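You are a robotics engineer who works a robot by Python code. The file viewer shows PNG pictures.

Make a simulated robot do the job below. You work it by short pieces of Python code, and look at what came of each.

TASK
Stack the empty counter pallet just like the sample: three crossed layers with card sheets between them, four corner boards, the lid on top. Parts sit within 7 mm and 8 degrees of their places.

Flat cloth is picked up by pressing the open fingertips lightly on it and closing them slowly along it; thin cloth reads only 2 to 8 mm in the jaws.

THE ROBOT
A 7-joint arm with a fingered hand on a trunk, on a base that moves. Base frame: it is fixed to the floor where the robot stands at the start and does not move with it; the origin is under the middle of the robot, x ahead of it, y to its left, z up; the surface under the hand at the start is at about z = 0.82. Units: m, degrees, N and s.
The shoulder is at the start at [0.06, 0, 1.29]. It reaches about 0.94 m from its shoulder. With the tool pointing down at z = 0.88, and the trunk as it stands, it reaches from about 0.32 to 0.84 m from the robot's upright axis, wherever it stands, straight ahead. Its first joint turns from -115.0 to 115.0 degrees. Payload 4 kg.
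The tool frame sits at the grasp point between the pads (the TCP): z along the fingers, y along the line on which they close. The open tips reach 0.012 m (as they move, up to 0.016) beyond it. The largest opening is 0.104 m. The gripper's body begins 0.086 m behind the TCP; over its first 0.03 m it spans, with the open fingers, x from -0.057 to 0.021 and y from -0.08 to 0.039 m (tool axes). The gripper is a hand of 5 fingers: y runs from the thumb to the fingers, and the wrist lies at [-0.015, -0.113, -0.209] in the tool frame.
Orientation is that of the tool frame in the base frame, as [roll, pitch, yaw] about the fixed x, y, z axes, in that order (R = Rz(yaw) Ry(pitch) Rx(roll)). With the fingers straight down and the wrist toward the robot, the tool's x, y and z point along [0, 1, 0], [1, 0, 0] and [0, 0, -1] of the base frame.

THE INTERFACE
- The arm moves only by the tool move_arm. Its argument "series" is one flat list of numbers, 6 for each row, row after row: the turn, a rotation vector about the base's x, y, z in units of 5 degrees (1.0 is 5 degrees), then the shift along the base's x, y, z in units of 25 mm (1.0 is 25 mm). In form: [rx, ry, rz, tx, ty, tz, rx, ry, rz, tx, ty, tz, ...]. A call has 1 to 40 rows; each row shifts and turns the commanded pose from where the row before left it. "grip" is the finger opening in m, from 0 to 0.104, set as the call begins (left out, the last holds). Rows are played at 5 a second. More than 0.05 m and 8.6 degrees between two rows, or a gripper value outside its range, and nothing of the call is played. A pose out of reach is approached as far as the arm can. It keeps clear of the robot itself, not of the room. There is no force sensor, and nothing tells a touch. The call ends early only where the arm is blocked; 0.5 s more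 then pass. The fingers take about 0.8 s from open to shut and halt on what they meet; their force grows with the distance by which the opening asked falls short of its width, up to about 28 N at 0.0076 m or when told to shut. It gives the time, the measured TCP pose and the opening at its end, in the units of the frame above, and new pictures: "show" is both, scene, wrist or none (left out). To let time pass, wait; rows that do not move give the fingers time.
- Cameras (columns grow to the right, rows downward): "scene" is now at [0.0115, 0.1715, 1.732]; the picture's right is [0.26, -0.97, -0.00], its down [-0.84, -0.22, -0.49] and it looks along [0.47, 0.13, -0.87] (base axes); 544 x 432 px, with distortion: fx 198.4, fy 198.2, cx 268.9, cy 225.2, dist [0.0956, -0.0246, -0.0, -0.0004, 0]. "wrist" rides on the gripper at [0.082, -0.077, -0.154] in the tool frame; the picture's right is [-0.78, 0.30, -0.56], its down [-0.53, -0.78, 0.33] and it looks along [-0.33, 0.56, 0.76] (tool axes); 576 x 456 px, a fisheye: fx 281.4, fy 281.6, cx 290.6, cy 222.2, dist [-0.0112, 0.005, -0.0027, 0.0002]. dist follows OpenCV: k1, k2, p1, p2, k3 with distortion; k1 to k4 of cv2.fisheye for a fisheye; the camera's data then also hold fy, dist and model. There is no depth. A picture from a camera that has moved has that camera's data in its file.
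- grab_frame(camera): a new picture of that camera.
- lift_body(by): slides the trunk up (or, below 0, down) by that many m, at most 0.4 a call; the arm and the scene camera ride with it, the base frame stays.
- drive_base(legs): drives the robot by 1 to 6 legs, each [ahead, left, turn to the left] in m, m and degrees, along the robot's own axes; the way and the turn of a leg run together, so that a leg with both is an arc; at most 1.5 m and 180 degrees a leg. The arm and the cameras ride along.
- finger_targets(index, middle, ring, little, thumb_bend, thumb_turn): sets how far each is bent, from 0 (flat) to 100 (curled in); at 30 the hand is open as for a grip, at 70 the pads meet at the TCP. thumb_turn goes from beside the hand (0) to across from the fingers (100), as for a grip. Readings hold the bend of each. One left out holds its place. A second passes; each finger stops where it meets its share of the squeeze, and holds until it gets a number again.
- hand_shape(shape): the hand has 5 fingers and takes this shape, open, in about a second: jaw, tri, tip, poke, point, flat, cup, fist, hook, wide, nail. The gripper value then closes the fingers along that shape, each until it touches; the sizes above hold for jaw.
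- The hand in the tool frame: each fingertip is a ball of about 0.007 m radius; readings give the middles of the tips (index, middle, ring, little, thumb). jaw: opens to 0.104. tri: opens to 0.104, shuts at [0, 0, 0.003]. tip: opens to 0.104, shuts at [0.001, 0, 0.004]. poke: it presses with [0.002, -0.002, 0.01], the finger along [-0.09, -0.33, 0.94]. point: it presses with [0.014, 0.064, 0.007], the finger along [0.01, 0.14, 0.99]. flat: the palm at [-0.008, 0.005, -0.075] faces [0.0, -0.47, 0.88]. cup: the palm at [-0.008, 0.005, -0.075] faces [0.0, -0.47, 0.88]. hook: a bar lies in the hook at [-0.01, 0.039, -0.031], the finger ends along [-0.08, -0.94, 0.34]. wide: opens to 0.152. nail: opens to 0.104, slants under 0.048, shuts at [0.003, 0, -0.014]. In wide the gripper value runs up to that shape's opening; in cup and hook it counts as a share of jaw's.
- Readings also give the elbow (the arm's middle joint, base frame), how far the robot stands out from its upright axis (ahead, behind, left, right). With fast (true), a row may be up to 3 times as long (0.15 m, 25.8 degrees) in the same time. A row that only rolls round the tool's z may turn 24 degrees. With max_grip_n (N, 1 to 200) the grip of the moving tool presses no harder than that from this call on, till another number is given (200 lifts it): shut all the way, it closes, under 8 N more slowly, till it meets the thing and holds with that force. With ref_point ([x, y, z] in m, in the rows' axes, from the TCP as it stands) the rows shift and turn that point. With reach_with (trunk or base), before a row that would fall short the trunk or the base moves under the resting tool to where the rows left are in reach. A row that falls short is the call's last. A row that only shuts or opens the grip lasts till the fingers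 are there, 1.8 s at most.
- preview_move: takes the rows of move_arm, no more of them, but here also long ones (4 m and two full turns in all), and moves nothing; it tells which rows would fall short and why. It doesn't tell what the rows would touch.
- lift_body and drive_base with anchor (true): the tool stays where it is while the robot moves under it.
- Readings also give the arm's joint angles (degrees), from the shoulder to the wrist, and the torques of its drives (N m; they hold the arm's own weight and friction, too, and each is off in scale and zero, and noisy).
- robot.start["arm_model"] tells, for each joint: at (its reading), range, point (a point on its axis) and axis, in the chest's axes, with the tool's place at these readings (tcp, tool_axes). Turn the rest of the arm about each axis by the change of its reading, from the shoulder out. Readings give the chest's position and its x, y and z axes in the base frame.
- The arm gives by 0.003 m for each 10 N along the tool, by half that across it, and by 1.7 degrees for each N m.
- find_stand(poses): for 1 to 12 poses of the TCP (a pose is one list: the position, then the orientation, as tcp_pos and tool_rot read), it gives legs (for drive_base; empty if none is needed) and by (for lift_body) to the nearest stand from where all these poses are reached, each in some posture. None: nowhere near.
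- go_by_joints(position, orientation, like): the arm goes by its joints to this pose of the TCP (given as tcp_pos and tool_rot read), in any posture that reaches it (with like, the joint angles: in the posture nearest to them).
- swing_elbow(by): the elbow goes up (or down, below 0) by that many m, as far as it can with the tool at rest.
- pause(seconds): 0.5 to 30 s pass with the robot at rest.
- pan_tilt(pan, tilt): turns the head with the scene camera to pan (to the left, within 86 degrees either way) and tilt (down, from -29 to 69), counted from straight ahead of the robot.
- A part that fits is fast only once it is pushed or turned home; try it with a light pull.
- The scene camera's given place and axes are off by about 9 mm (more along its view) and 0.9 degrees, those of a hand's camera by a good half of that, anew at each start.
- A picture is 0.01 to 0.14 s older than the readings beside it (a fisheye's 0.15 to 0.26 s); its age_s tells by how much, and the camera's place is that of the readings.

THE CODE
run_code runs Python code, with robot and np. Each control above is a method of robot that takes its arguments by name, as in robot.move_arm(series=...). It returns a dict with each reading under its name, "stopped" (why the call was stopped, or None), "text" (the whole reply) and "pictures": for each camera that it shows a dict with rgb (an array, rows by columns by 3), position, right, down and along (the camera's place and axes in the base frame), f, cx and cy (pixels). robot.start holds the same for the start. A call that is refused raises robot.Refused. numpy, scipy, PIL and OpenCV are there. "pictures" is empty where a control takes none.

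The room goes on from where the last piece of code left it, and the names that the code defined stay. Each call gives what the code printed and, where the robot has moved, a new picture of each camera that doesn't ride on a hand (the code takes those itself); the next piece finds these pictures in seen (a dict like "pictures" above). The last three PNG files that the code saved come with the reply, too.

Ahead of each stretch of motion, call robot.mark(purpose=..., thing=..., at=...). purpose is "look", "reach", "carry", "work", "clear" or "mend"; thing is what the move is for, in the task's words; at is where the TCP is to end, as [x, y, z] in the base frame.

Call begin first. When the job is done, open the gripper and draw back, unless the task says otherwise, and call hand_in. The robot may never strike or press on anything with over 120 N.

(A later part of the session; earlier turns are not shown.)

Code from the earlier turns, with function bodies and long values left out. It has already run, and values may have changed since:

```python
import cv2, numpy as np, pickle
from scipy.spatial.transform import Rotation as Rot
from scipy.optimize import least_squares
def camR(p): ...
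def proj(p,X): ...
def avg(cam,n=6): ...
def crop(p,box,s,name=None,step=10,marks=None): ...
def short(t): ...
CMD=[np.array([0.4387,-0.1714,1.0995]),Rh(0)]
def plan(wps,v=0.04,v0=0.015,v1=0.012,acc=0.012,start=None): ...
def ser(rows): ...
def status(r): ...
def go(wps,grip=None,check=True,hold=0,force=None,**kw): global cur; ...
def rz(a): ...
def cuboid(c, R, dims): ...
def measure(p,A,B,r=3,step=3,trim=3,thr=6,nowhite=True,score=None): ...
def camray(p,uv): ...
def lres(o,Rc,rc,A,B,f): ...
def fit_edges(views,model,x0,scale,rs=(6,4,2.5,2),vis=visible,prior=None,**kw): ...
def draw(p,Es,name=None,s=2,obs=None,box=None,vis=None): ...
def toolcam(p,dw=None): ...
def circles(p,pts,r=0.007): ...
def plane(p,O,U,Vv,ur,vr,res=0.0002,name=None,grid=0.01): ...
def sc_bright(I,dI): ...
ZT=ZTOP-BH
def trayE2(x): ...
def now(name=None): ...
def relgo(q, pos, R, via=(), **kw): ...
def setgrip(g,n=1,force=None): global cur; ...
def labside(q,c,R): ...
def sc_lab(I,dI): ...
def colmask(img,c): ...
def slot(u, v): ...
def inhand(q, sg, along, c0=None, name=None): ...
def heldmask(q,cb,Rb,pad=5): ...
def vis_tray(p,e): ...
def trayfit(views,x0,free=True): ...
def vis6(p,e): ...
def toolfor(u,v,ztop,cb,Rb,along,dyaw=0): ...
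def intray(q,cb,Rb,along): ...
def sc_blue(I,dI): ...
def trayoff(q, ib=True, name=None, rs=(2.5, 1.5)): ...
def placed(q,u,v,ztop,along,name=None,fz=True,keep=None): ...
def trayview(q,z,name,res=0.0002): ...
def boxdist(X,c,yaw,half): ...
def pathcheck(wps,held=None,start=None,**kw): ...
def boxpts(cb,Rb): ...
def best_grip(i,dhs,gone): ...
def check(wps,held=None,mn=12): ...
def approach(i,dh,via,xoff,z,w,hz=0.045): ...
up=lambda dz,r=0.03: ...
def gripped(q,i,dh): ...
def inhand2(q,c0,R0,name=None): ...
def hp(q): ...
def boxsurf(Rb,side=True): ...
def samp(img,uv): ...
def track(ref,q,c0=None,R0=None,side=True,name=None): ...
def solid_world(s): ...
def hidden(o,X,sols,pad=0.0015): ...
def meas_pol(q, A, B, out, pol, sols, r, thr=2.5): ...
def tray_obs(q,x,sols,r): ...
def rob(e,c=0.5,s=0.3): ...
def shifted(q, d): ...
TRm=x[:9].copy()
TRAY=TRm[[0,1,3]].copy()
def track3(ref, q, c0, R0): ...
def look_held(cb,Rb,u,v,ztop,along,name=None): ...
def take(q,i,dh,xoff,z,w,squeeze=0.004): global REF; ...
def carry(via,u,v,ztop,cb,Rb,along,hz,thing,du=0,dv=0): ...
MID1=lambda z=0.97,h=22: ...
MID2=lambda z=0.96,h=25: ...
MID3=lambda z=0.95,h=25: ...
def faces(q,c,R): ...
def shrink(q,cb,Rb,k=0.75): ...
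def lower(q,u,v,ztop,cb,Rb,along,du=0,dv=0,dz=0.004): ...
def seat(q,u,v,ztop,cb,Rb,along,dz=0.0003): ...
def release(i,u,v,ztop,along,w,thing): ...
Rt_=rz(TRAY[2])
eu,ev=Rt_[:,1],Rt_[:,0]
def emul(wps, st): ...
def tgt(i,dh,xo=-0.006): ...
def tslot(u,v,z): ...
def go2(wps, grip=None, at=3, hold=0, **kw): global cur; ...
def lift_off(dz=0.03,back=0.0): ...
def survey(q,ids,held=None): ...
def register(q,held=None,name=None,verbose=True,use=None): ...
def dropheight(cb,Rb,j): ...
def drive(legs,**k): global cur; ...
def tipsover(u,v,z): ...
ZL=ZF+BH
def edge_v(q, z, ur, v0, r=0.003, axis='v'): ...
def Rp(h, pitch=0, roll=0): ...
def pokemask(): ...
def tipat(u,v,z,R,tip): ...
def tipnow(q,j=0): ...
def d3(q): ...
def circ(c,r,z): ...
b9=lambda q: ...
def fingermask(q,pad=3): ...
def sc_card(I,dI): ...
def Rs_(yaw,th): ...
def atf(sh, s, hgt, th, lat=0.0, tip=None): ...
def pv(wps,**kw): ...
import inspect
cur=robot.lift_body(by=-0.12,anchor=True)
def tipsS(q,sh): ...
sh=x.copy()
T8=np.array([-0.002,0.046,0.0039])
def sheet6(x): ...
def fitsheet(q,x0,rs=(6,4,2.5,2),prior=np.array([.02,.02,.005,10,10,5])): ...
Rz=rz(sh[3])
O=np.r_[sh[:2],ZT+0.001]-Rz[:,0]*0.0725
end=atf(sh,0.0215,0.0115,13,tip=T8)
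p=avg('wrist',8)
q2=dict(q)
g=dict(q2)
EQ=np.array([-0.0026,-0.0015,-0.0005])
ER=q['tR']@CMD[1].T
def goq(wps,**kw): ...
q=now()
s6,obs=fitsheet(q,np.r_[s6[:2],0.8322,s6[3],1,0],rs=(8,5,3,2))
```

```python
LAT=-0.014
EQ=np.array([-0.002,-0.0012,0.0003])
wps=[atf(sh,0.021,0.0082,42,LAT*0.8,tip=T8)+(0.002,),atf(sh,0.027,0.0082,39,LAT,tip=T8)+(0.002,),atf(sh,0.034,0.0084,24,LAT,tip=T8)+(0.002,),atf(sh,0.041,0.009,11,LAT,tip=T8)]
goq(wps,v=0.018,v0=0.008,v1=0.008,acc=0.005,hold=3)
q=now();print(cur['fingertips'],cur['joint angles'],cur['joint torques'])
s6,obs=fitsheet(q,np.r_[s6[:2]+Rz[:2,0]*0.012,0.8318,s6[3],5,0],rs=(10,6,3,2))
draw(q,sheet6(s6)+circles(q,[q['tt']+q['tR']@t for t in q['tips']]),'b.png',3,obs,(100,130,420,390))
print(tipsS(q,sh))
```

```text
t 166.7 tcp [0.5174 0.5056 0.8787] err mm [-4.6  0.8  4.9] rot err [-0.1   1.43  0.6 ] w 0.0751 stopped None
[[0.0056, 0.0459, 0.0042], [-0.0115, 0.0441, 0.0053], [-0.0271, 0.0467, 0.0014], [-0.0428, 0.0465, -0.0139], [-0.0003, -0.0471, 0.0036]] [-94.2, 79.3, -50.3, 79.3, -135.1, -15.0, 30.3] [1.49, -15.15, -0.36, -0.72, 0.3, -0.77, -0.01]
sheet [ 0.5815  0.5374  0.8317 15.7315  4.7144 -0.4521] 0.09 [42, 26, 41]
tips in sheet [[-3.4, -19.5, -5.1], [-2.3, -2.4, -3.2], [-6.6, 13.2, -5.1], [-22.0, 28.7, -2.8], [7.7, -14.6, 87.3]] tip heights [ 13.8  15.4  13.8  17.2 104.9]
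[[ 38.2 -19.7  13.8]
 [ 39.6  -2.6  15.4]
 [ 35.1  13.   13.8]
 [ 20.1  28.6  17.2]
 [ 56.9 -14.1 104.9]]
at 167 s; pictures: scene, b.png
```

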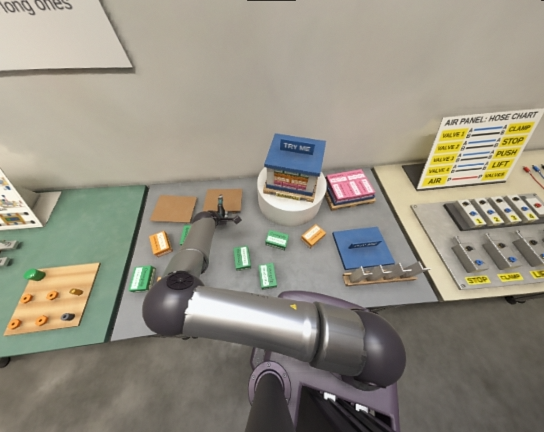

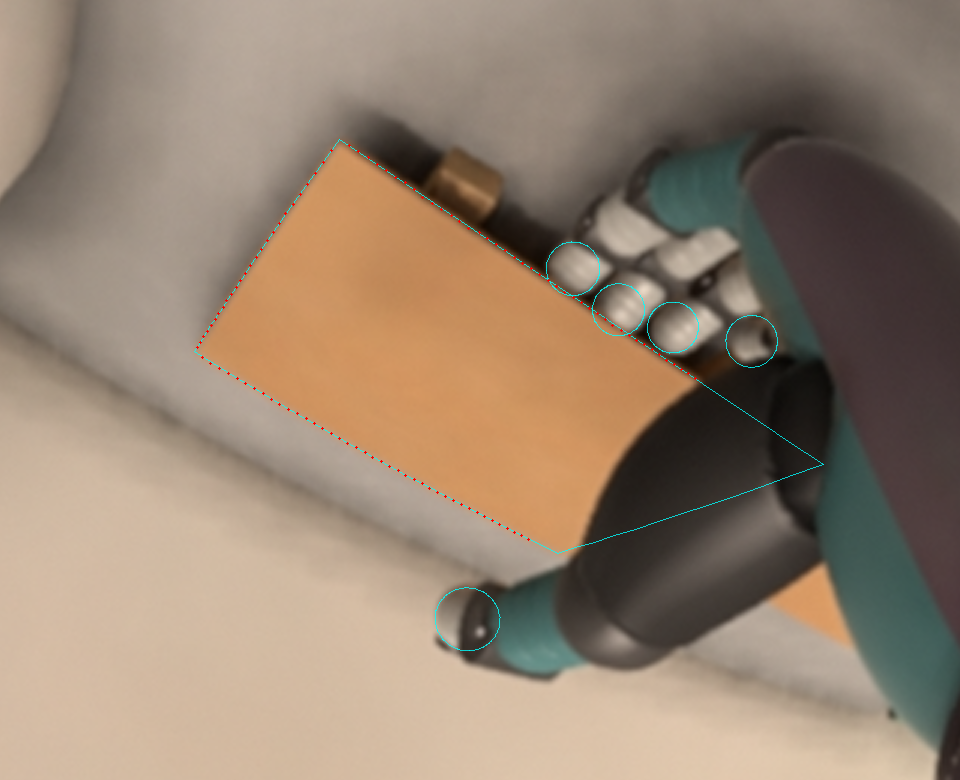

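```python
EQ=np.array([-0.002,-0.001,0.0]);ER=Rot.from_rotvec([0,0.4,0],degrees=True).as_matrix()
wps=[atf(sh,0.038,0.0115,17,LAT,tip=T8)+(0.002,),atf(sh,0.0385,0.0095,20.5,LAT,tip=T8)+(0.001,),atf(sh,0.050,0.0095,20,LAT,tip=T8)]
goq(wps,v=0.012,v0=0.008,v1=0.006,acc=0.005,hold=3)
q=now();print(cur['fingertips'],cur['joint angles'],cur['joint torques'])
s6,obs=fitsheet(q,np.r_[s6[:2]+Rz[:2,0]*0.003,0.8318,s6[3],6,0],rs=(10,6,3,2))
draw(q,sheet6(s6)+circles(q,[q['tt']+q['tR']@t for t in q['tips']]),'b.png',3,obs,(100,130,420,390))
print(tipsS(q,sh))
```

```text
t 169.3 tcp [0.532  0.5088 0.8763] err mm [-5.5 -0.3  3.1] rot err [0.06 1.25 0.36] w 0.0771 stopped None
[[0.0056, 0.0459, 0.0042], [-0.0105, 0.047, 0.0031], [-0.0271, 0.0467, 0.0014], [-0.0428, 0.0465, -0.0139], [-0.0003, -0.0471, 0.0036]] [-86.5, 75.2, -45.9, 73.9, -137.9, -24.1, 25.7] [1.45, -17.32, -2.82, -0.6, -0.07, 0.16, 0.01]
sheet [ 0.5788  0.5356  0.8317 15.563   4.8932 -0.4883] 0.09 [24, 35, 36]
tips in sheet [[8.6, -20.0, -5.5], [7.0, -3.9, -6.1], [5.2, 12.7, -5.1], [-9.7, 28.1, -0.5], [33.4, -14.8, 84.2]] tip heights [12.7 12.2 13.1 18.8 99.9]
[[ 47.  -20.9  12.7]
 [ 45.5  -4.8  12.2]
 [ 43.9  11.8  13.1]
 [ 29.6  27.3  18.8]
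 [ 79.5 -15.2  99.9]]
at 169 s; pictures: scene, b.png
```

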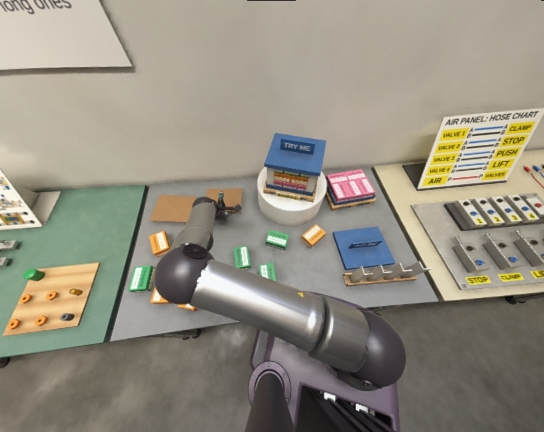

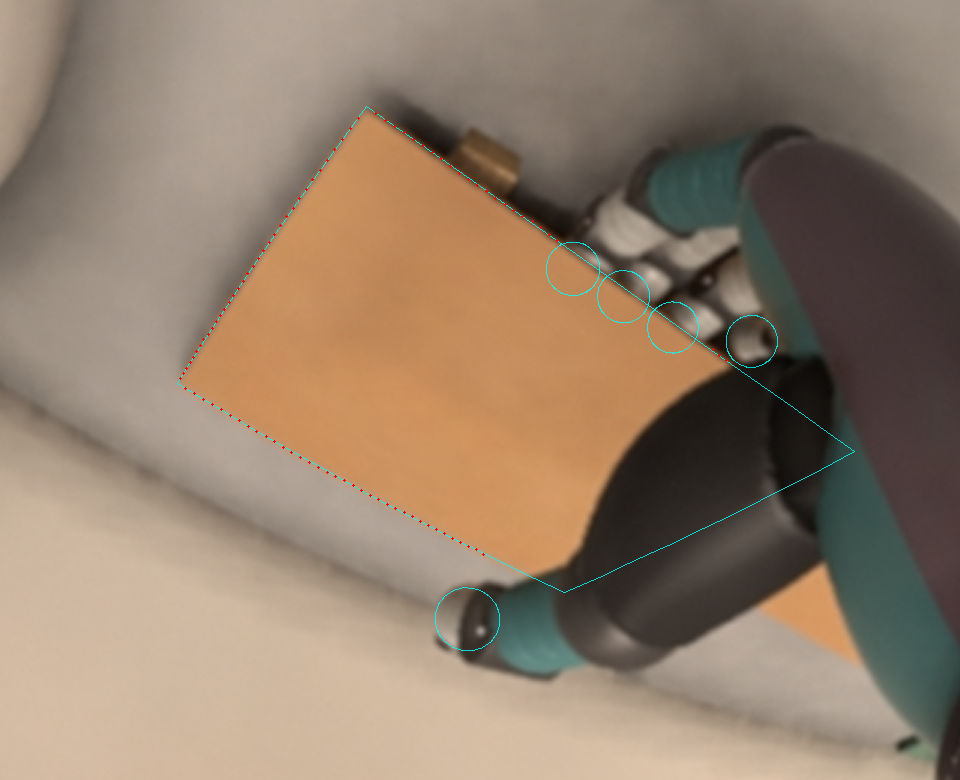

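```python
goq([atf(sh,0.0515,0.0122,20,LAT,tip=T8)+(0.001,),atf(sh,0.0545,0.0125,20,LAT,tip=T8)],v=0.004,v0=0.003,v1=0.003,acc=0.005,hold=2)
q=now();print(cur['fingertips'],cur['joint torques'])
s6,obs=fitsheet(q,s6,rs=(8,5,3,2))
draw(q,sheet6(s6)+circles(q,[q['tt']+q['tR']@t for t in q['tips']]),'a.png',3,obs,(100,130,420,390))
Rs=rz(s6[3])@Rot.from_euler('yx',[s6[4],s6[5]],degrees=True).as_matrix();ins=((q['tt']+q['tR']@T8-s6[:3])@Rs)[0]+0.0725
if ins>0.008:
    setgrip(0.0,force=7);cur=robot.move_arm(series=[0.]*12);print(cur['gripper_width'],cur['bend'],cur['fingertips'])
    q=now();draw(q,circles(q,[q['tt']+q['tR']@t for t in q['tips']]),'b.png',2)
```

```text
t 170.3 tcp [0.5374 0.5087 0.8773] err mm [-4.4 -1.6  1.1] rot err [-0.04  0.91  0.26] w 0.0766 stopped None
[[0.0056, 0.0459, 0.0042], [-0.0105, 0.047, 0.0031], [-0.0271, 0.0467, 0.0014], [-0.0428, 0.0465, -0.0139], [-0.0003, -0.0471, 0.0036]] [1.21, -20.6, -3.19, -1.05, -0.04, 0.26, -0.03]
sheet [ 0.5815  0.537   0.8319 16.209   5.2965 -0.3787] 0.09 [23, 34, 35]
tips in sheet [[10.4, -20.8, -5.4], [9.0, -4.7, -6.0], [7.5, 11.9, -5.1], [-7.2, 27.6, -0.8], [34.3, -15.6, 84.6]] tip heights [ 13.3  12.7  13.6  19.2 100.6]
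t 174.4 tcp [0.54   0.5074 0.875 ] err mm [-1.8 -2.9 -1.2] rot err [-0.16  0.25  0.06] w 0.0001 stopped None
[70.0, 71.0, 72.0, 72.0, 69.0, 100.0] [[0.0054, 0.0045, 0.0048], [-0.0113, 0.0036, 0.0041], [-0.0282, 0.0007, 0.0003], [-0.0432, 0.0001, -0.012], [0.0008, -0.0091, 0.003]]
0.0001 [70.0, 71.0, 72.0, 72.0, 69.0, 100.0] [[0.0054, 0.0045, 0.0048], [-0.0113, 0.0036, 0.0041], [-0.0282, 0.0007, 0.0003], [-0.0432, 0.0001, -0.012], [0.0008, -0.0091, 0.003]]
at 175 s; pictures: scene, a.png, b.png
```

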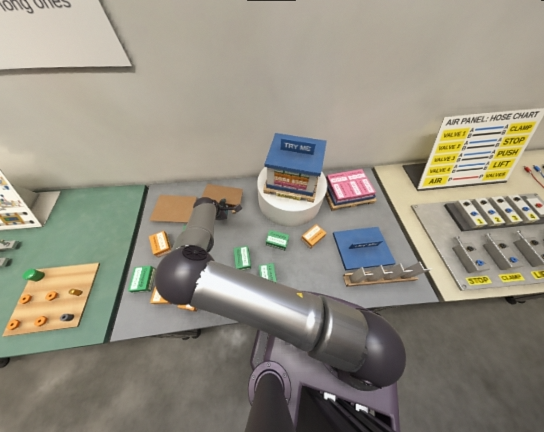

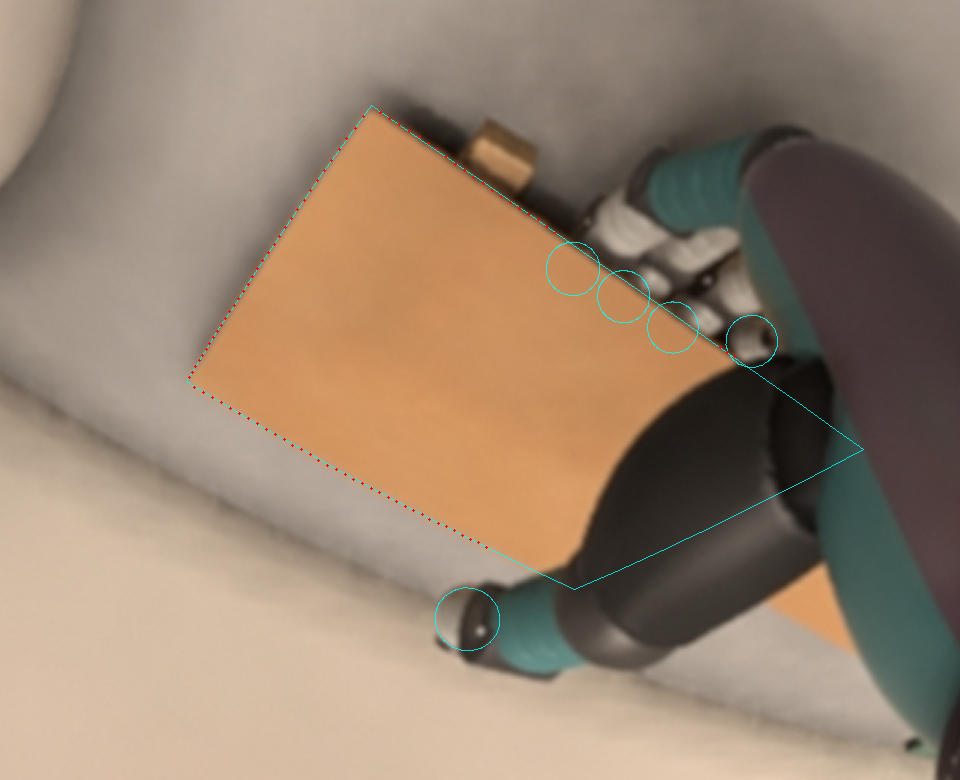

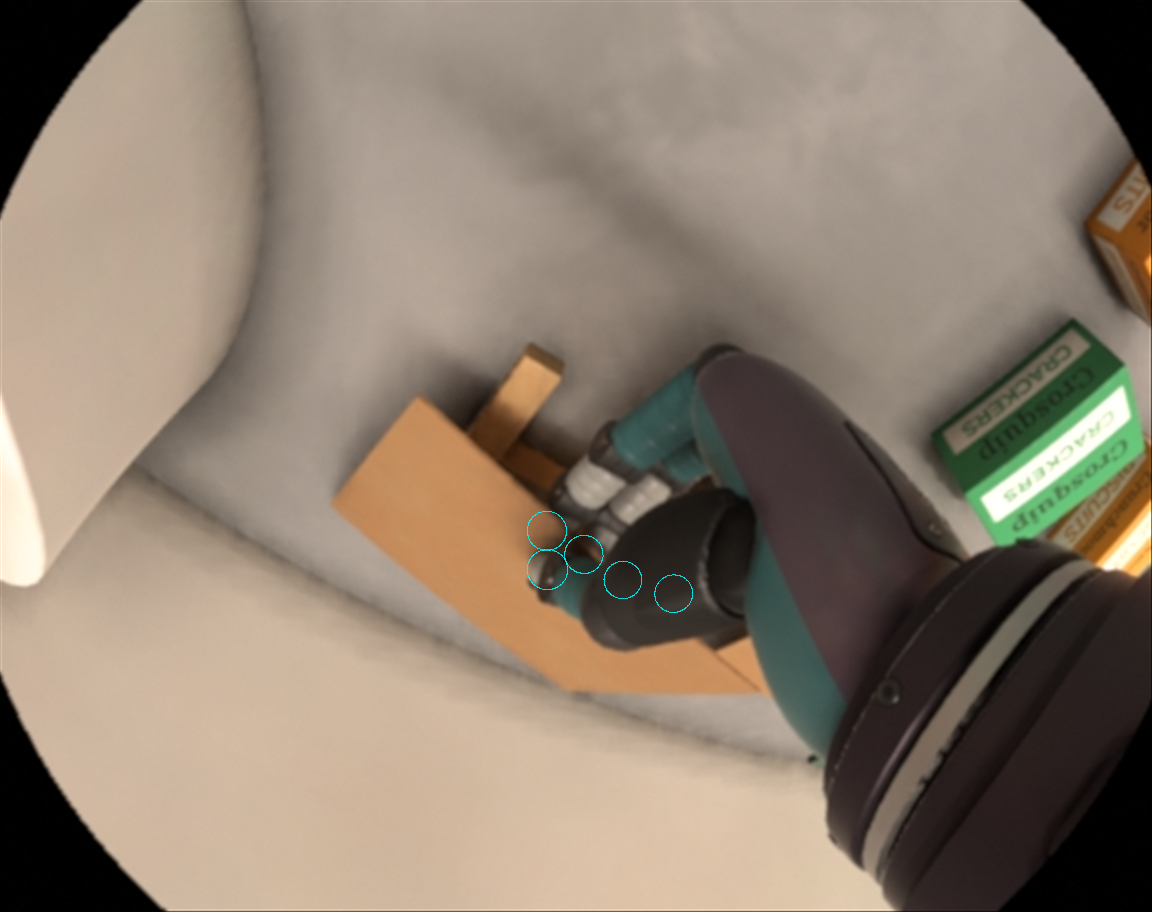

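```python
def sheetT(x):
    # in the tool frame: x = front-edge middle (3), rotation vector (deg) from the nominal (sheet along tool z, top face toward the thumb)
    R=Rot.from_rotvec(x[3:6],degrees=True).as_matrix()@RS0
    return cuboid(np.array(x[:3])+R[:,0]*0.0725,R,(0.145,0.175,0.002))[:4]
RS0=np.array([[0,-1,0],[0,0,-1],[1,0,0.]])
print(np.linalg.det(RS0), Rs_(0,0)@RS0)
def fitheld(q,x0,rs=(8,5,3,2),name=None,box=(130,150,420,380)):
    t=toolcam(q);t['mask']=fingermask(q);x0=np.array(x0,float);x=x0.copy();tips=np.array(q['tips'])
    for r in rs:
        E=sheetT(x);obs=[]
        for k,e in enumerate(E):
            uv=measure(t,e[0],e[1],r=r,score=sc_bright)
            if len(uv)>2: obs.append((t,k,camray(t,uv),uv))
        def f(y):
            E=sheetT(y);R=Rot.from_rotvec(y[3:6],degrees=True).as_matrix()@RS0
            d=(tips[[0,1,4]]-y[:3])@R[:,2]
            return np.concatenate([lres(t['position'],camR(t),rc,E[k][0],E[k][1],t['f']) for _,k,rc,uv in obs]+[[(d[2]+(d[0]*0.65+d[1]*0.35)+0.002)/0.002],(y-x0)/[.03,.03,.03,30,30,30]])
        s=least_squares(f,x,x_scale=[.001]*3+[1]*3,loss='cauchy',f_scale=max(0.4,r/4));x=s.x
    R=Rot.from_rotvec(x[3:6],degrees=True).as_matrix()@RS0
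    print('held',np.round(x[:3]*1000,1),np.round(x[3:],2),'res %.2f'%np.median(abs(s.fun)),[(o[1],len(o[3])) for o in obs]);print('tips in sheet',np.round((tips-x[:3])@R*1000,1).tolist())
    if name: draw(t,sheetT(x)+circles(t,list(tips)),name,4,obs,box)
    return x
t=toolcam(q)
# start from the two right corners
pts=np.array([[418,397],[333,501],[570,689]])/2
def f0(y):
    R=Rot.from_rotvec(y[3:6],degrees=True).as_matrix()@RS0
    P=y[:3]+np.array([[0,-0.0875,0],[0.145,-0.0875,0],[0.145,0.0875,0]])@R.T
    return (proj(t,P)-pts).ravel()
x0=least_squares(f0,[-0.015,-0.003,-0.008,0,0,0],x_scale=[.001]*3+[1]*3).x;print(x0)
HS=fitheld(q,x0,rs=(4,3,2),name='a.png')
```

```text
1.0 [[ 1.  0.  0.]
 [-0.  1. -0.]
 [-0.  0.  1.]]
[-0.0168 -0.0075 -0.0163 -1.504   1.2021 10.2019]
held [-16.6  -4.6 -14.4] [0.36 1.25 9.99] res 0.08 [(0, 13), (1, 21), (2, 21), (3, 36)]
tips in sheet [[19.6, -22.9, -5.3], [18.5, -6.3, -7.3], [14.4, 10.8, -7.3], [1.7, 25.4, -9.2], [17.8, -16.0, 7.3]]
at 175 s; pictures: a.png
```

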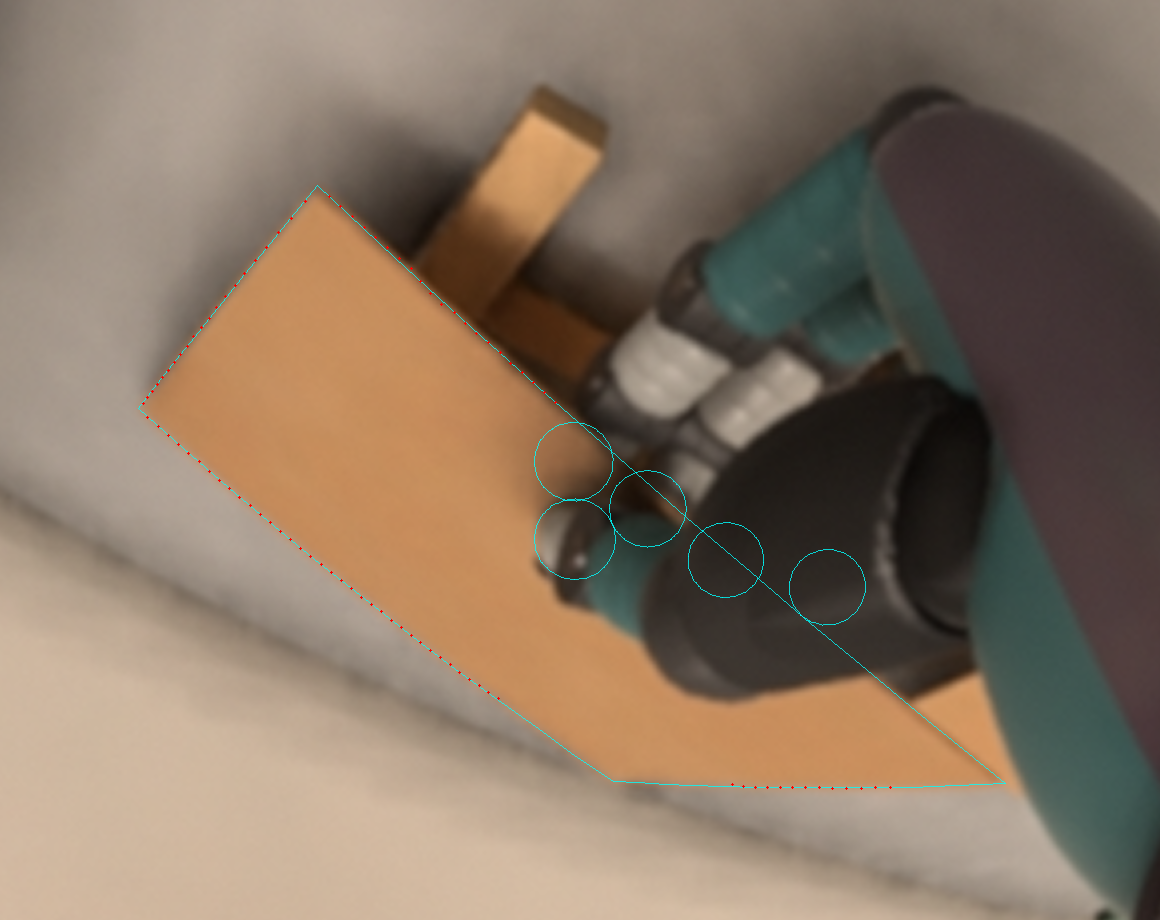

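```python
def heldR(x): return Rot.from_rotvec(x[3:6],degrees=True).as_matrix()@RS0
def sheetpts(x):
    R=heldR(x);return np.array([x[:3]+R@[a,b,0] for a in (0,0.07,0.145) for b in np.linspace(-0.0875,0.0875,5)])
def toolsheet(x,u,vf,z,pitch=0,dyaw=0):
    # tool pose that puts the held sheet's front-edge middle at (u,vf,z), sloping down by pitch
    Rw=rz(TRAY[2]+dyaw)@Rot.from_euler('y',pitch,degrees=True).as_matrix();R=Rw@heldR(x).T
    return np.r_[slot(u,vf),z]-R@x[:3],R
robot.mark(purpose='carry',thing='card sheet',at=[float(a) for a in toolsheet(HS,0,-0.103,ZL+0.003,6)[0]])
go([(CMD[0]+[0,0,0.012],CMD[1])],force=11,v=0.012,v0=0.006,v1=0.012)
cur=robot.lift_body(by=0.12);CMD[0]=CMD[0]+[0,0,0.12];status(cur);print(cur['chest position'],cur['fingertips'])
q=now();HS=fitheld(q,HS,rs=(12,6,3,2),name='a.png')
wps=[([0.43,0.41,1.04],Rs_(18,55),0.08),([0.39,0.17,1.05],Rs_(20,62),0.1),([0.50,-0.08,1.04],Rs_(25,48),0.08),toolsheet(HS,0,-0.125,ZL+0.085,20)+(0.03,),toolsheet(HS,0,-0.105,ZL+0.045,10)]
print(pv(wps)[:300]);print(pathcheck(wps,sheetpts(HS)))
print(short(robot.preview_move(series=ser(plan(wps,v=0.04)[0][:40]))['text']),len(plan(wps,v=0.04)[0]))
print(short(pv(wps+[toolsheet(HS,0,-0.105,ZL+0.003,6),toolsheet(HS,0,-0.14,ZL+0.003,6)])))
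```

```text
t 175.8 tcp [0.5384 0.5095 0.8874] err mm [-3.4 -0.8 -0.8] rot err [-0.07  0.28  0.16] w 0.0001 stopped None
t 178.0 tcp [0.5412 0.5082 1.006 ] err mm [-0.6 -2.1 -2.2] rot err [-0.17  0.25  0.16] w 0.0001 stopped None
[0.0506, 0.003, 1.2895] [[0.0054, 0.0045, 0.0048], [-0.0109, 0.0016, 0.0043], [-0.0267, -0.0006, 0.001], [-0.0432, 0.0001, -0.012], [0.0012, -0.0081, 0.0028]]
held [-16.4  -3.6 -13.6] [ 3.33  0.46 11.19] res 0.09 [(0, 19), (1, 22), (2, 24), (3, 35)]
tips in sheet [[18.2, -22.9, -4.8], [17.6, -6.4, -5.1], [14.2, 9.5, -5.8], [1.0, 25.6, -8.9], [16.8, -16.4, 6.8]]
every row is in reach
fingertips at the last pose, as now bent (base frame): [[0.705, -0.093, 0.926], [0.697, -0.077, 0.926], [0.687, -0.064, 0.926], [0.668, -0.056, 0.925], [0.703, -0.085, 0.938]]
{'boards': 76, 'sign': 58, 'sample': 42, 'ssign': 186, 'pedestal': 20, 'wall': 31}
every row is in reach |  25
every row is in reach |
at 178 s; pictures: scene, a.png
```

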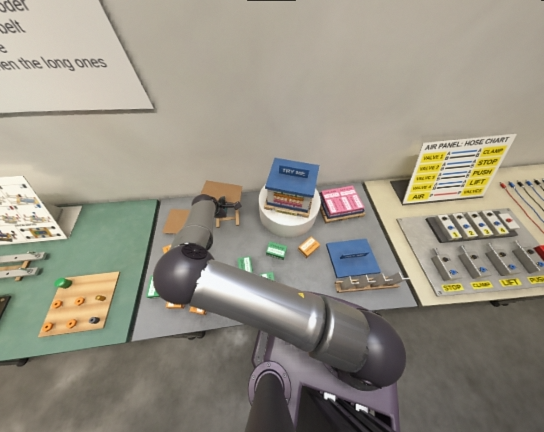

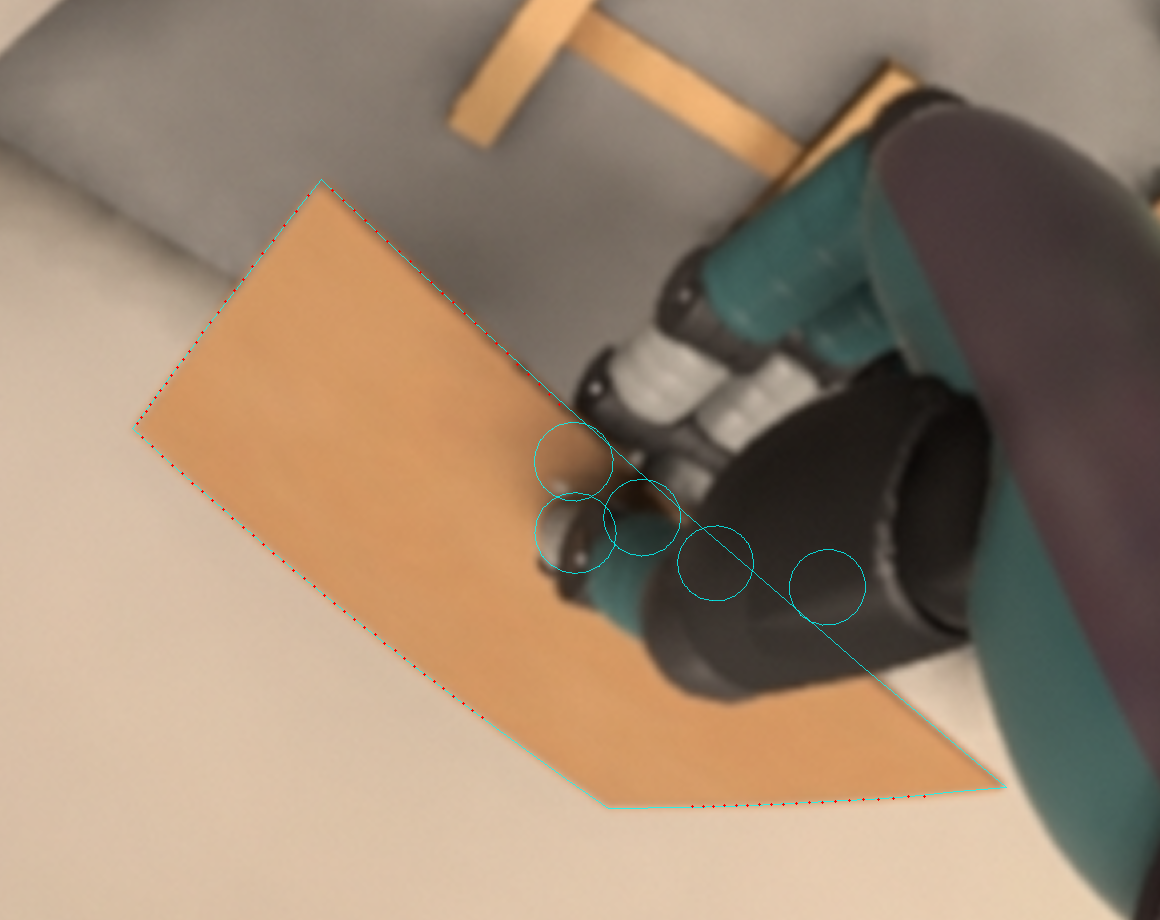

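```python
p=avg('wrist',4);q2=dict(q);q2['rgb']=p['rgb']
plane(q2,np.r_[O[:2],ZT+0.010],-Rz[:,1],Rz[:,0],(-0.09,0.09),(0.0,0.14),res=0.0002,name='a.png')
for w1,w2,w3 in (([0.42,0.44,1.05],[0.37,0.17,1.06],[0.49,-0.10,1.04]),([0.41,0.45,1.06],[0.36,0.17,1.07],[0.48,-0.11,1.05])):
    wps=[(w1,Rs_(20,50),0.08),(w2,Rs_(20,62),0.1),(w3,Rs_(25,48),0.08),toolsheet(HS,0,-0.125,ZL+0.085,20)+(0.03,),toolsheet(HS,0,-0.105,ZL+0.045,10)]
    print(pathcheck(wps,sheetpts(HS)),short(robot.preview_move(series=ser(plan(wps,v=0.04)[0][:40]))['text']),len(plan(wps,v=0.04)[0]))
```

```text
{'boards': 65, 'sign': 58, 'sample': 63, 'ssign': 202, 'pedestal': 32, 'wall': 31} every row is in reach |  26
{'boards': 63, 'sign': 58, 'sample': 72, 'ssign': 203, 'pedestal': 35, 'wall': 31} every row is in reach |  27
at 178 s; pictures: scene, a.png
```

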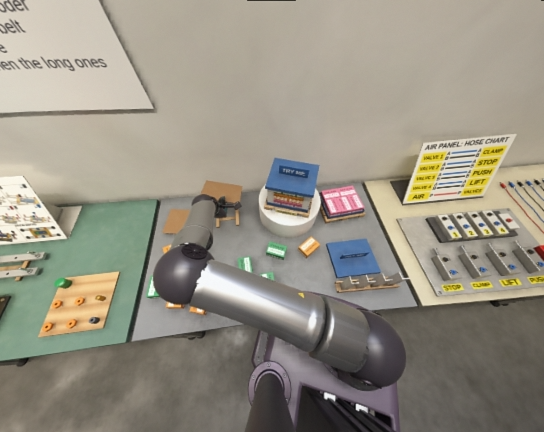

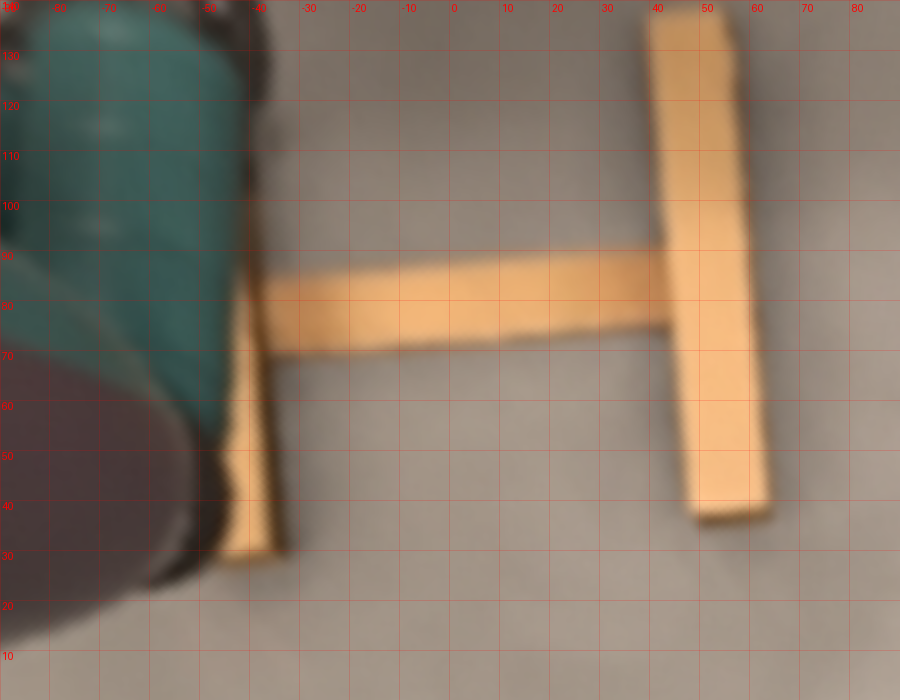

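```python
wps=[([0.42,0.44,1.05],Rs_(20,50),0.08),([0.37,0.17,1.06],Rs_(20,62),0.1),([0.49,-0.10,1.04],Rs_(25,48),0.08),toolsheet(HS,0,-0.13,ZL+0.085,20)+(0.03,),toolsheet(HS,0,-0.108,ZL+0.045,9)]
go(wps,v=0.04,hold=3)
q=now();print(cur['joint angles'],cur['fingertips']);HS=fitheld(q,HS,rs=(12,6,3,2))
R_=q['tR']@heldR(HS);c_=q['tt']+q['tR']@HS[:3]
Es=cuboid(c_+R_[:,0]*0.0725,R_,(0.145,0.175,0.002))[:4]
draw(q,list(Es)+list(trayE2(TRm)),'a.png',3,None,(80,80,480,420))
d=(c_-np.r_[TRAY[:2],0])@Rt_;print('front edge u,v,z',np.round(d[[1,0,2]]*1000,1),np.round(Rot.from_matrix(Rt_.T@R_).as_rotvec(degrees=True),2))
```

```text
t 185.0 tcp [ 0.6959 -0.0883  0.9321] err mm [-2.7 -0.9 -0. ] rot err [ 0.16  0.33 -0.02] w 0.0001 stopped None
[57.7, 87.9, 51.3, 94.2, -139.1, 17.1, -134.3] [[0.0073, 0.0032, 0.0039], [-0.0109, 0.0016, 0.0043], [-0.028, 0.0015, 0.0004], [-0.0432, 0.0001, -0.012], [0.0003, -0.0085, 0.0038]]
held [-17.7  -1.5  -8.1] [3.27 1.89 7.75] res 0.23 [(0, 8), (1, 20), (2, 23), (3, 35)]
tips in sheet [[12.6, -25.0, -2.0], [12.4, -6.8, -2.9], [7.9, 10.1, -4.8], [-4.9, 25.0, -4.7], [12.9, -16.5, 8.7]]
front edge u,v,z [   0.8 -105.   931.6] [-3.25  9.13 -1.08]
at 185 s; pictures: scene, a.png
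```

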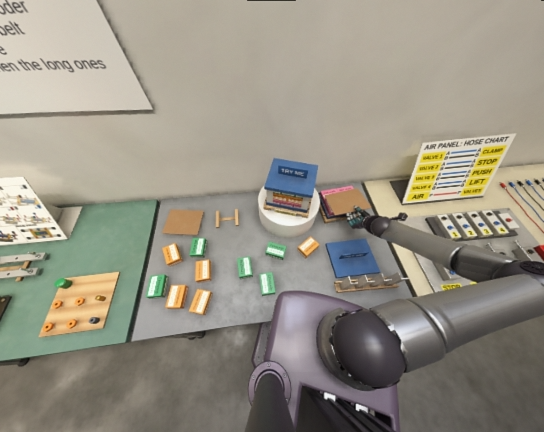

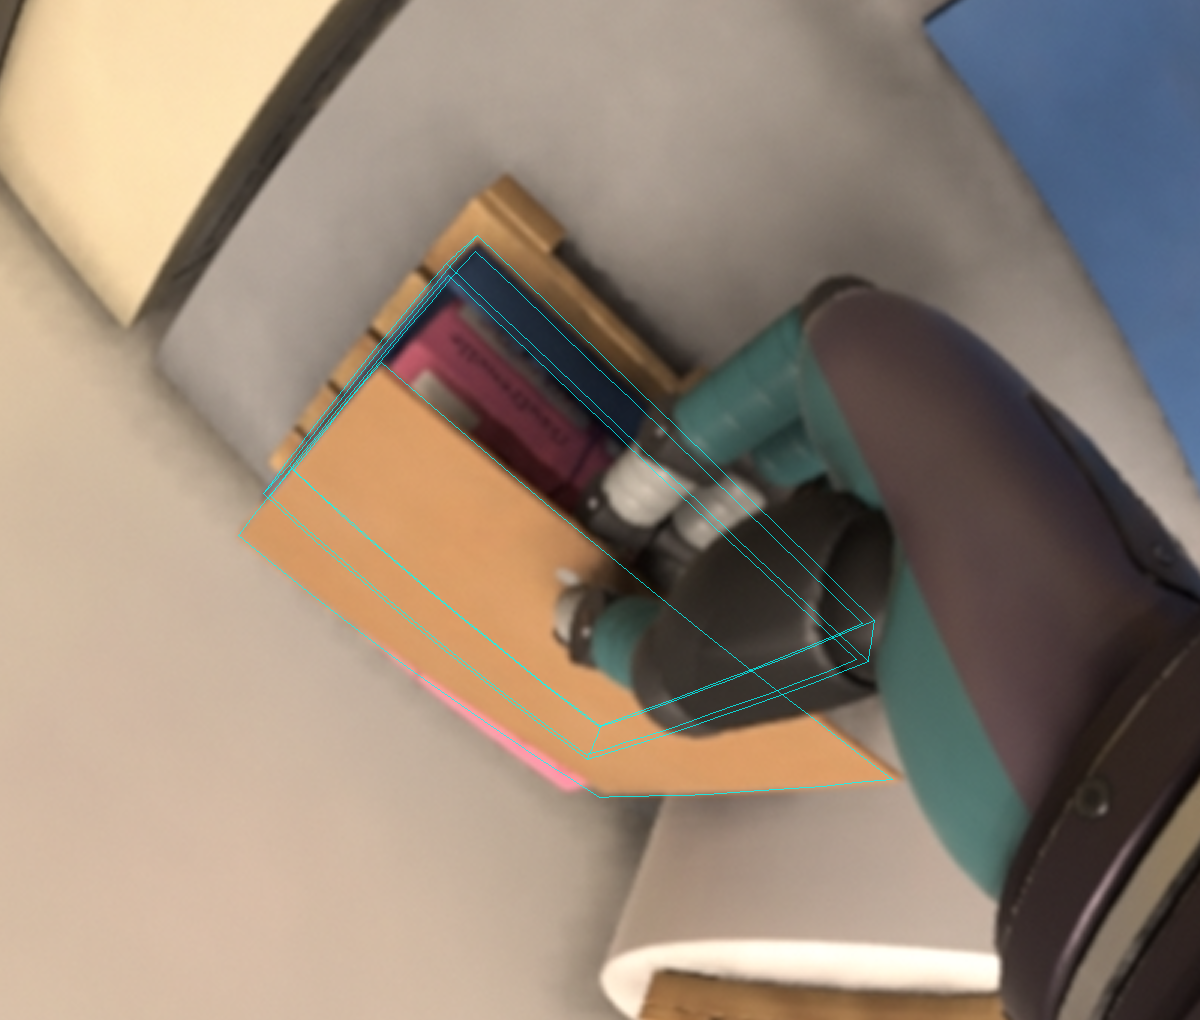

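```python
print(cur['elbow'])
HS=fitheld(q,np.array([-0.0164,-0.0036,-0.0136,3.3,0.5,11.2]),rs=(3,2,2,1.5),name='a.png',box=(140,170,400,360))
def sheet_in_tray(q,HS):
    R_=q['tR']@heldR(HS);c_=q['tt']+q['tR']@HS[:3]
    d=(c_-np.r_[TRAY[:2],0])@Rt_;print('front edge u,v,z',np.round(d[[1,0,2]]*1000,1),'roll,pitch,yaw',np.round(Rot.from_matrix(Rt_.T@R_).as_rotvec(degrees=True),2))
sheet_in_tray(q,HS)
```

```text
[0.2969, -0.2949, 1.3046]
held [-17.1  -6.1 -12.9] [2.72 1.77 9.81] res 0.27 [(1, 16), (2, 23), (3, 35)]
tips in sheet [[17.2, -25.2, -5.9], [17.1, -7.0, -7.4], [12.6, 9.8, -10.0], [-0.3, 24.7, -10.6], [17.4, -16.3, 4.4]]
front edge u,v,z [   1.  -108.7  937.2] roll,pitch,yaw [-1.19  9.69 -1.24]
at 185 s; pictures: a.png
```

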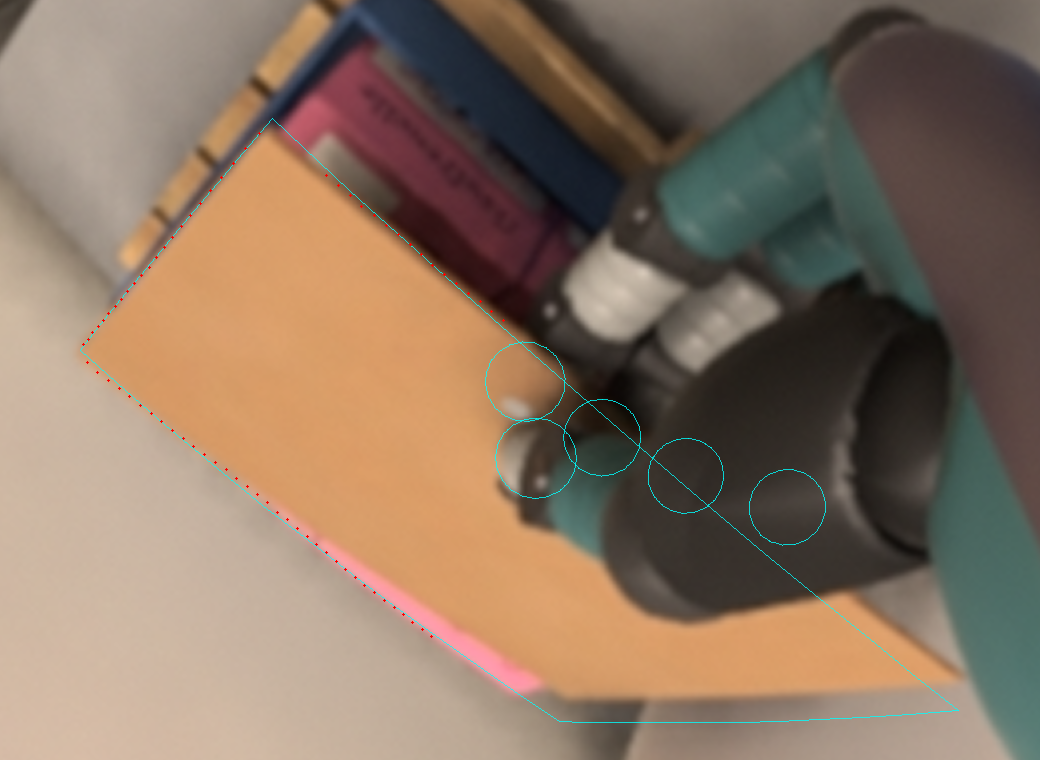

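```python
def sc_card(I,dI): return np.abs(dI[...,1]-dI[...,2])*2.2
src=inspect.getsource(fitheld).replace('score=sc_bright','score=score').replace('box=(130,150,420,380)','box=(130,150,420,380),score=sc_card');exec(src)
p=avg('wrist',5);q['rgb']=p['rgb'];q['f32']=p['rgb'].astype(np.float32)
HS=fitheld(q,np.array([-0.0177,-0.0025,-0.010,2,1.9,8]),rs=(6,4,3,2),name='a.png',box=(140,170,400,360));sheet_in_tray(q,HS)
```

```text
held [-17.5  -3.9 -14.8] [2.36 1.83 6.51] res 0.16 [(0, 8), (1, 20), (2, 22), (3, 35)]
tips in sheet [[19.2, -24.9, -5.0], [19.1, -6.6, -5.5], [14.6, 10.3, -7.2], [1.8, 25.2, -7.0], [19.4, -16.6, 5.8]]
front edge u,v,z [   1.  -111.   935.4] roll,pitch,yaw [-4.49 10.04 -0.97]
at 185 s; pictures: a.png
```

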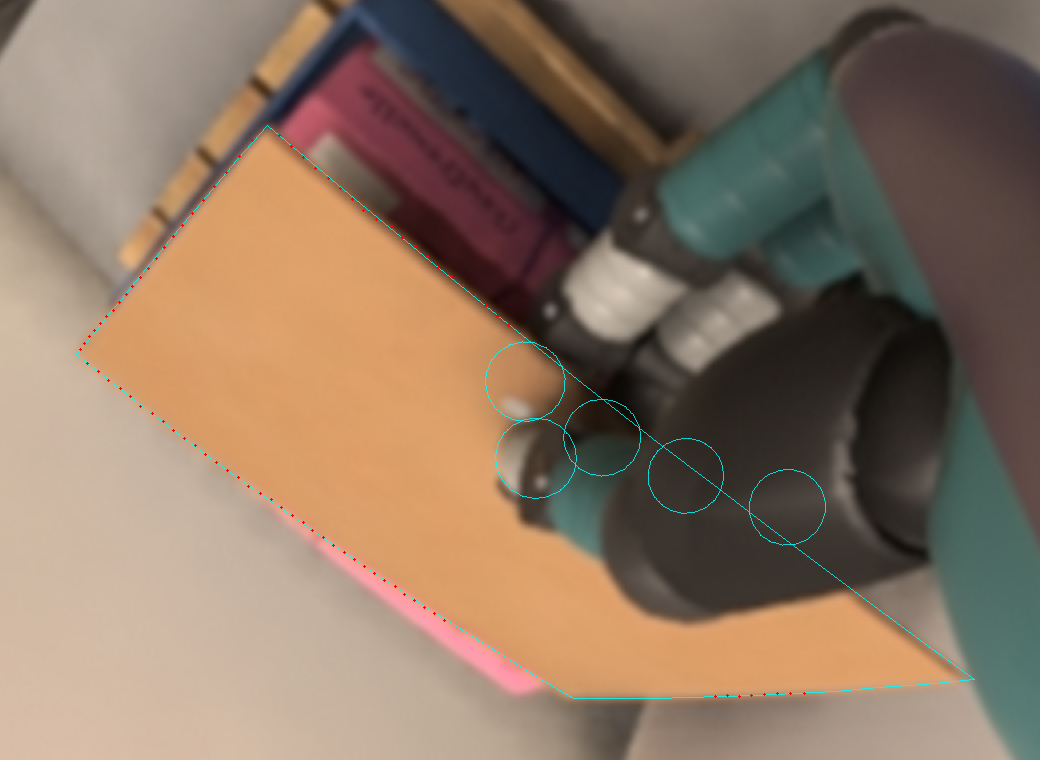

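```python
pos,R=toolsheet(HS,0,-0.106,ZL+0.0045,1.5)
via=[toolsheet(HS,0,-0.107,ZL+0.022,4)+(0.008,)]
print(pathcheck(via+[(pos,R)],sheetpts(HS)), 'lowest hand point',min((pos+R@np.array(h))[2] for h in ([0.015,0.058,-0.035],[-0.05,0.058,-0.045],[0.02,0.05,-0.08],[-0.055,0.05,-0.08]))-ZT)
relgo(q,pos,R,via=via,v=0.015,v0=0.008,v1=0.005,acc=0.005,hold=3)
q=now();HS=fitheld(q,HS,rs=(8,5,3,2),name='a.png',box=(140,150,400,360));sheet_in_tray(q,HS)
```

```text
{'boards': 75, 'sign': 43, 'sample': 78, 'ssign': 221, 'pedestal': 45, 'wall': 114} lowest hand point 0.012831947313974745
t 186.9 tcp [ 0.7017 -0.0857  0.8911] err mm [-2.3 -0.4 -1.3] rot err [-0.06 -0.   -0.01] w 0.0001 stopped None
held [-17.   -3.8 -14.5] [3.2  2.08 6.85] res 0.08 [(0, 9), (1, 20), (2, 23), (3, 36)]
tips in sheet [[17.9, -24.7, -4.4], [18.7, -6.1, -5.7], [14.2, 10.8, -7.4], [1.3, 25.6, -7.1], [19.2, -16.0, 5.6]]
front edge u,v,z [  -0.6 -105.9  894. ] roll,pitch,yaw [ 0.02  0.42 -0.1 ]
at 187 s; pictures: scene, a.png
```

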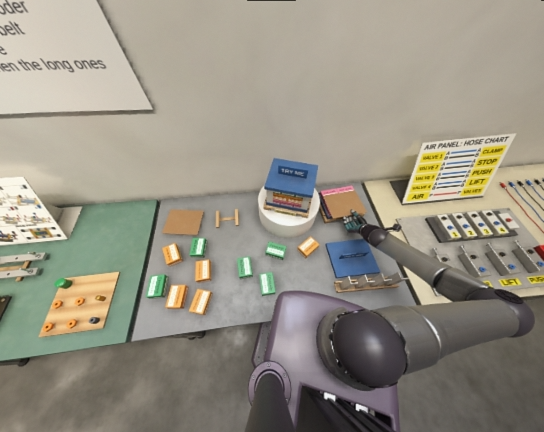

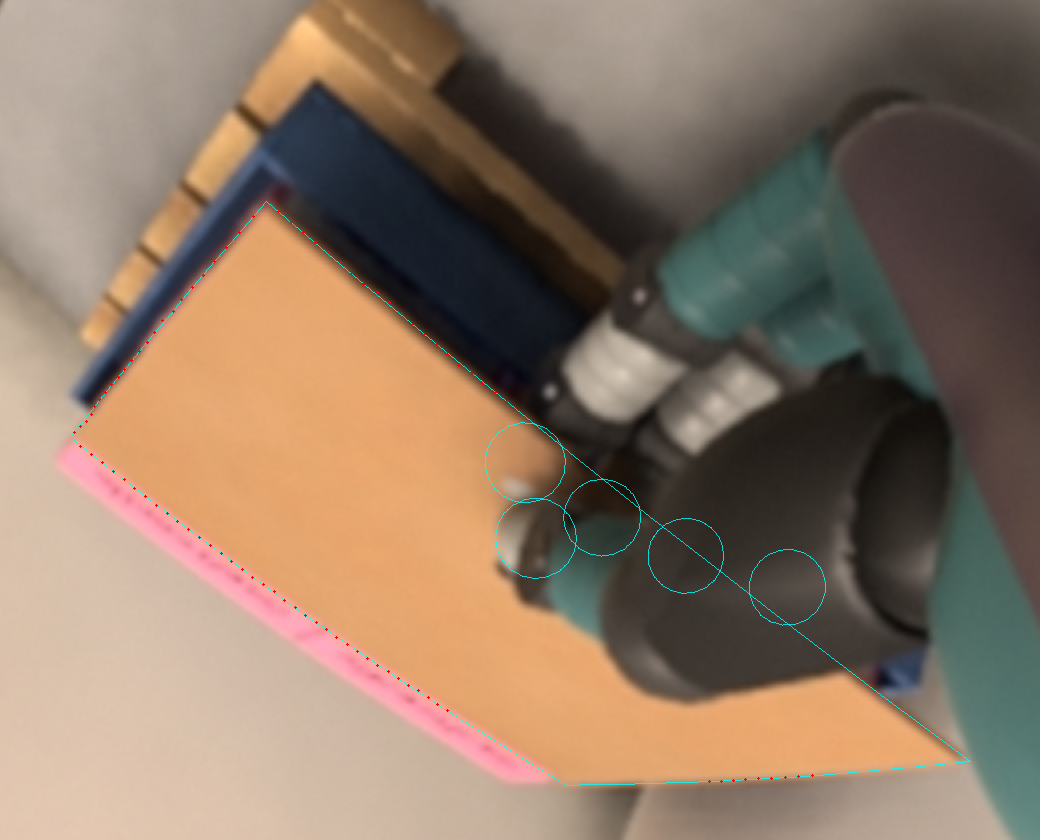

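```python
robot.mark(purpose='work',thing='card sheet',at=[float(a) for a in np.r_[slot(0,-0.083),ZL+0.012]])
setgrip(0.014,force=200)
TP=np.array([-0.0025,0.014,0.004])
def push_pose(u,v,z,th=20,dyaw=0,tip=None):
    R=Rs_(TRAY[2]+dyaw,th);return np.r_[slot(u,v),z]-R@(TP if tip is None else tip),R
q=now()
via=[(q['tt']-ev*0.029,q['tR'],0.004)]
relgo(q,*push_pose(0,-0.1165,ZL+0.001),via=via,v=0.02,v0=0.01,v1=0.008,acc=0.008,hold=3)
q=now();print(cur['fingertips']);print([tipnow(q,j) for j in range(5)])
def sheetF(x,z): return cuboid(np.r_[slot(x[0],x[1]),z],rz(TRAY[2]+x[2]),(0.145,0.175,0.002))[:4]
def fitflat(q,x0,z,name=None,rs=(6,4,2.5,2),box=(120,120,420,380),score=sc_card):
    qm=dict(q);qm['mask']=fingermask(q)
    x,obs,e=fit_edges([qm],lambda x:sheetF(x,z),np.array(x0,float),[.001,.001,1],rs=rs,vis=lambda p,e:True,score=score)
    E=sheetF(x,z);print('sheet u,v mm',np.round(x[:2]*1000,1),'yaw %.2f res %.2f'%(x[2],e),[(k,len(uv),round(float(np.median(lres(p_['position'],camR(p_),rc,E[k][0],E[k][1],p_['f']))),2)) for p_,k,rc,uv in obs])
    if name: draw(q,list(E)+list(trayE2(TRm))+circles(q,[q['tt']+q['tR']@t for t in q['tips']]),name,4,obs,box)
    return x
SX=fitflat(q,[0,-0.0335,0],ZL+0.002,'a.png')
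```

```text
t 188.0 tcp [ 0.7016 -0.0856  0.891 ] err mm [-2.4 -0.3 -1.4] rot err [0.12 0.09 0.09] w 0.0148 stopped None
[65.0, 65.0, 64.0, 65.0, 64.0, 100.0] [[0.006, 0.0139, 0.0043], [-0.0109, 0.0142, 0.0044], [-0.0281, 0.0152, -0.0002], [-0.0428, 0.0156, -0.0124], [0.0005, -0.0147, 0.0034]]
t 190.3 tcp [ 0.6728 -0.0838  0.9048] err mm [-2.8 -0.9 -2.3] rot err [-0.13  0.28  0.17] w 0.0153 stopped None
[[0.006, 0.0139, 0.0043], [-0.0109, 0.0142, 0.0044], [-0.0281, 0.0152, -0.0002], [-0.0428, 0.0156, -0.0124], [0.0005, -0.0147, 0.0034]]
[array([  -8. , -116.9,  890. ]), array([   8.9, -116.9,  889.7]), array([  26.1, -121.6,  890.3]), array([  40.8, -133.3,  894.2]), array([  -2.4, -107.9,  917.2])]
sheet u,v mm [ -0.4 -34.4] yaw 0.06 res 0.13 [(1, 33, 0.09), (2, 30, 0.05), (3, 38, 0.14)]
at 190 s; pictures: scene, a.png
```

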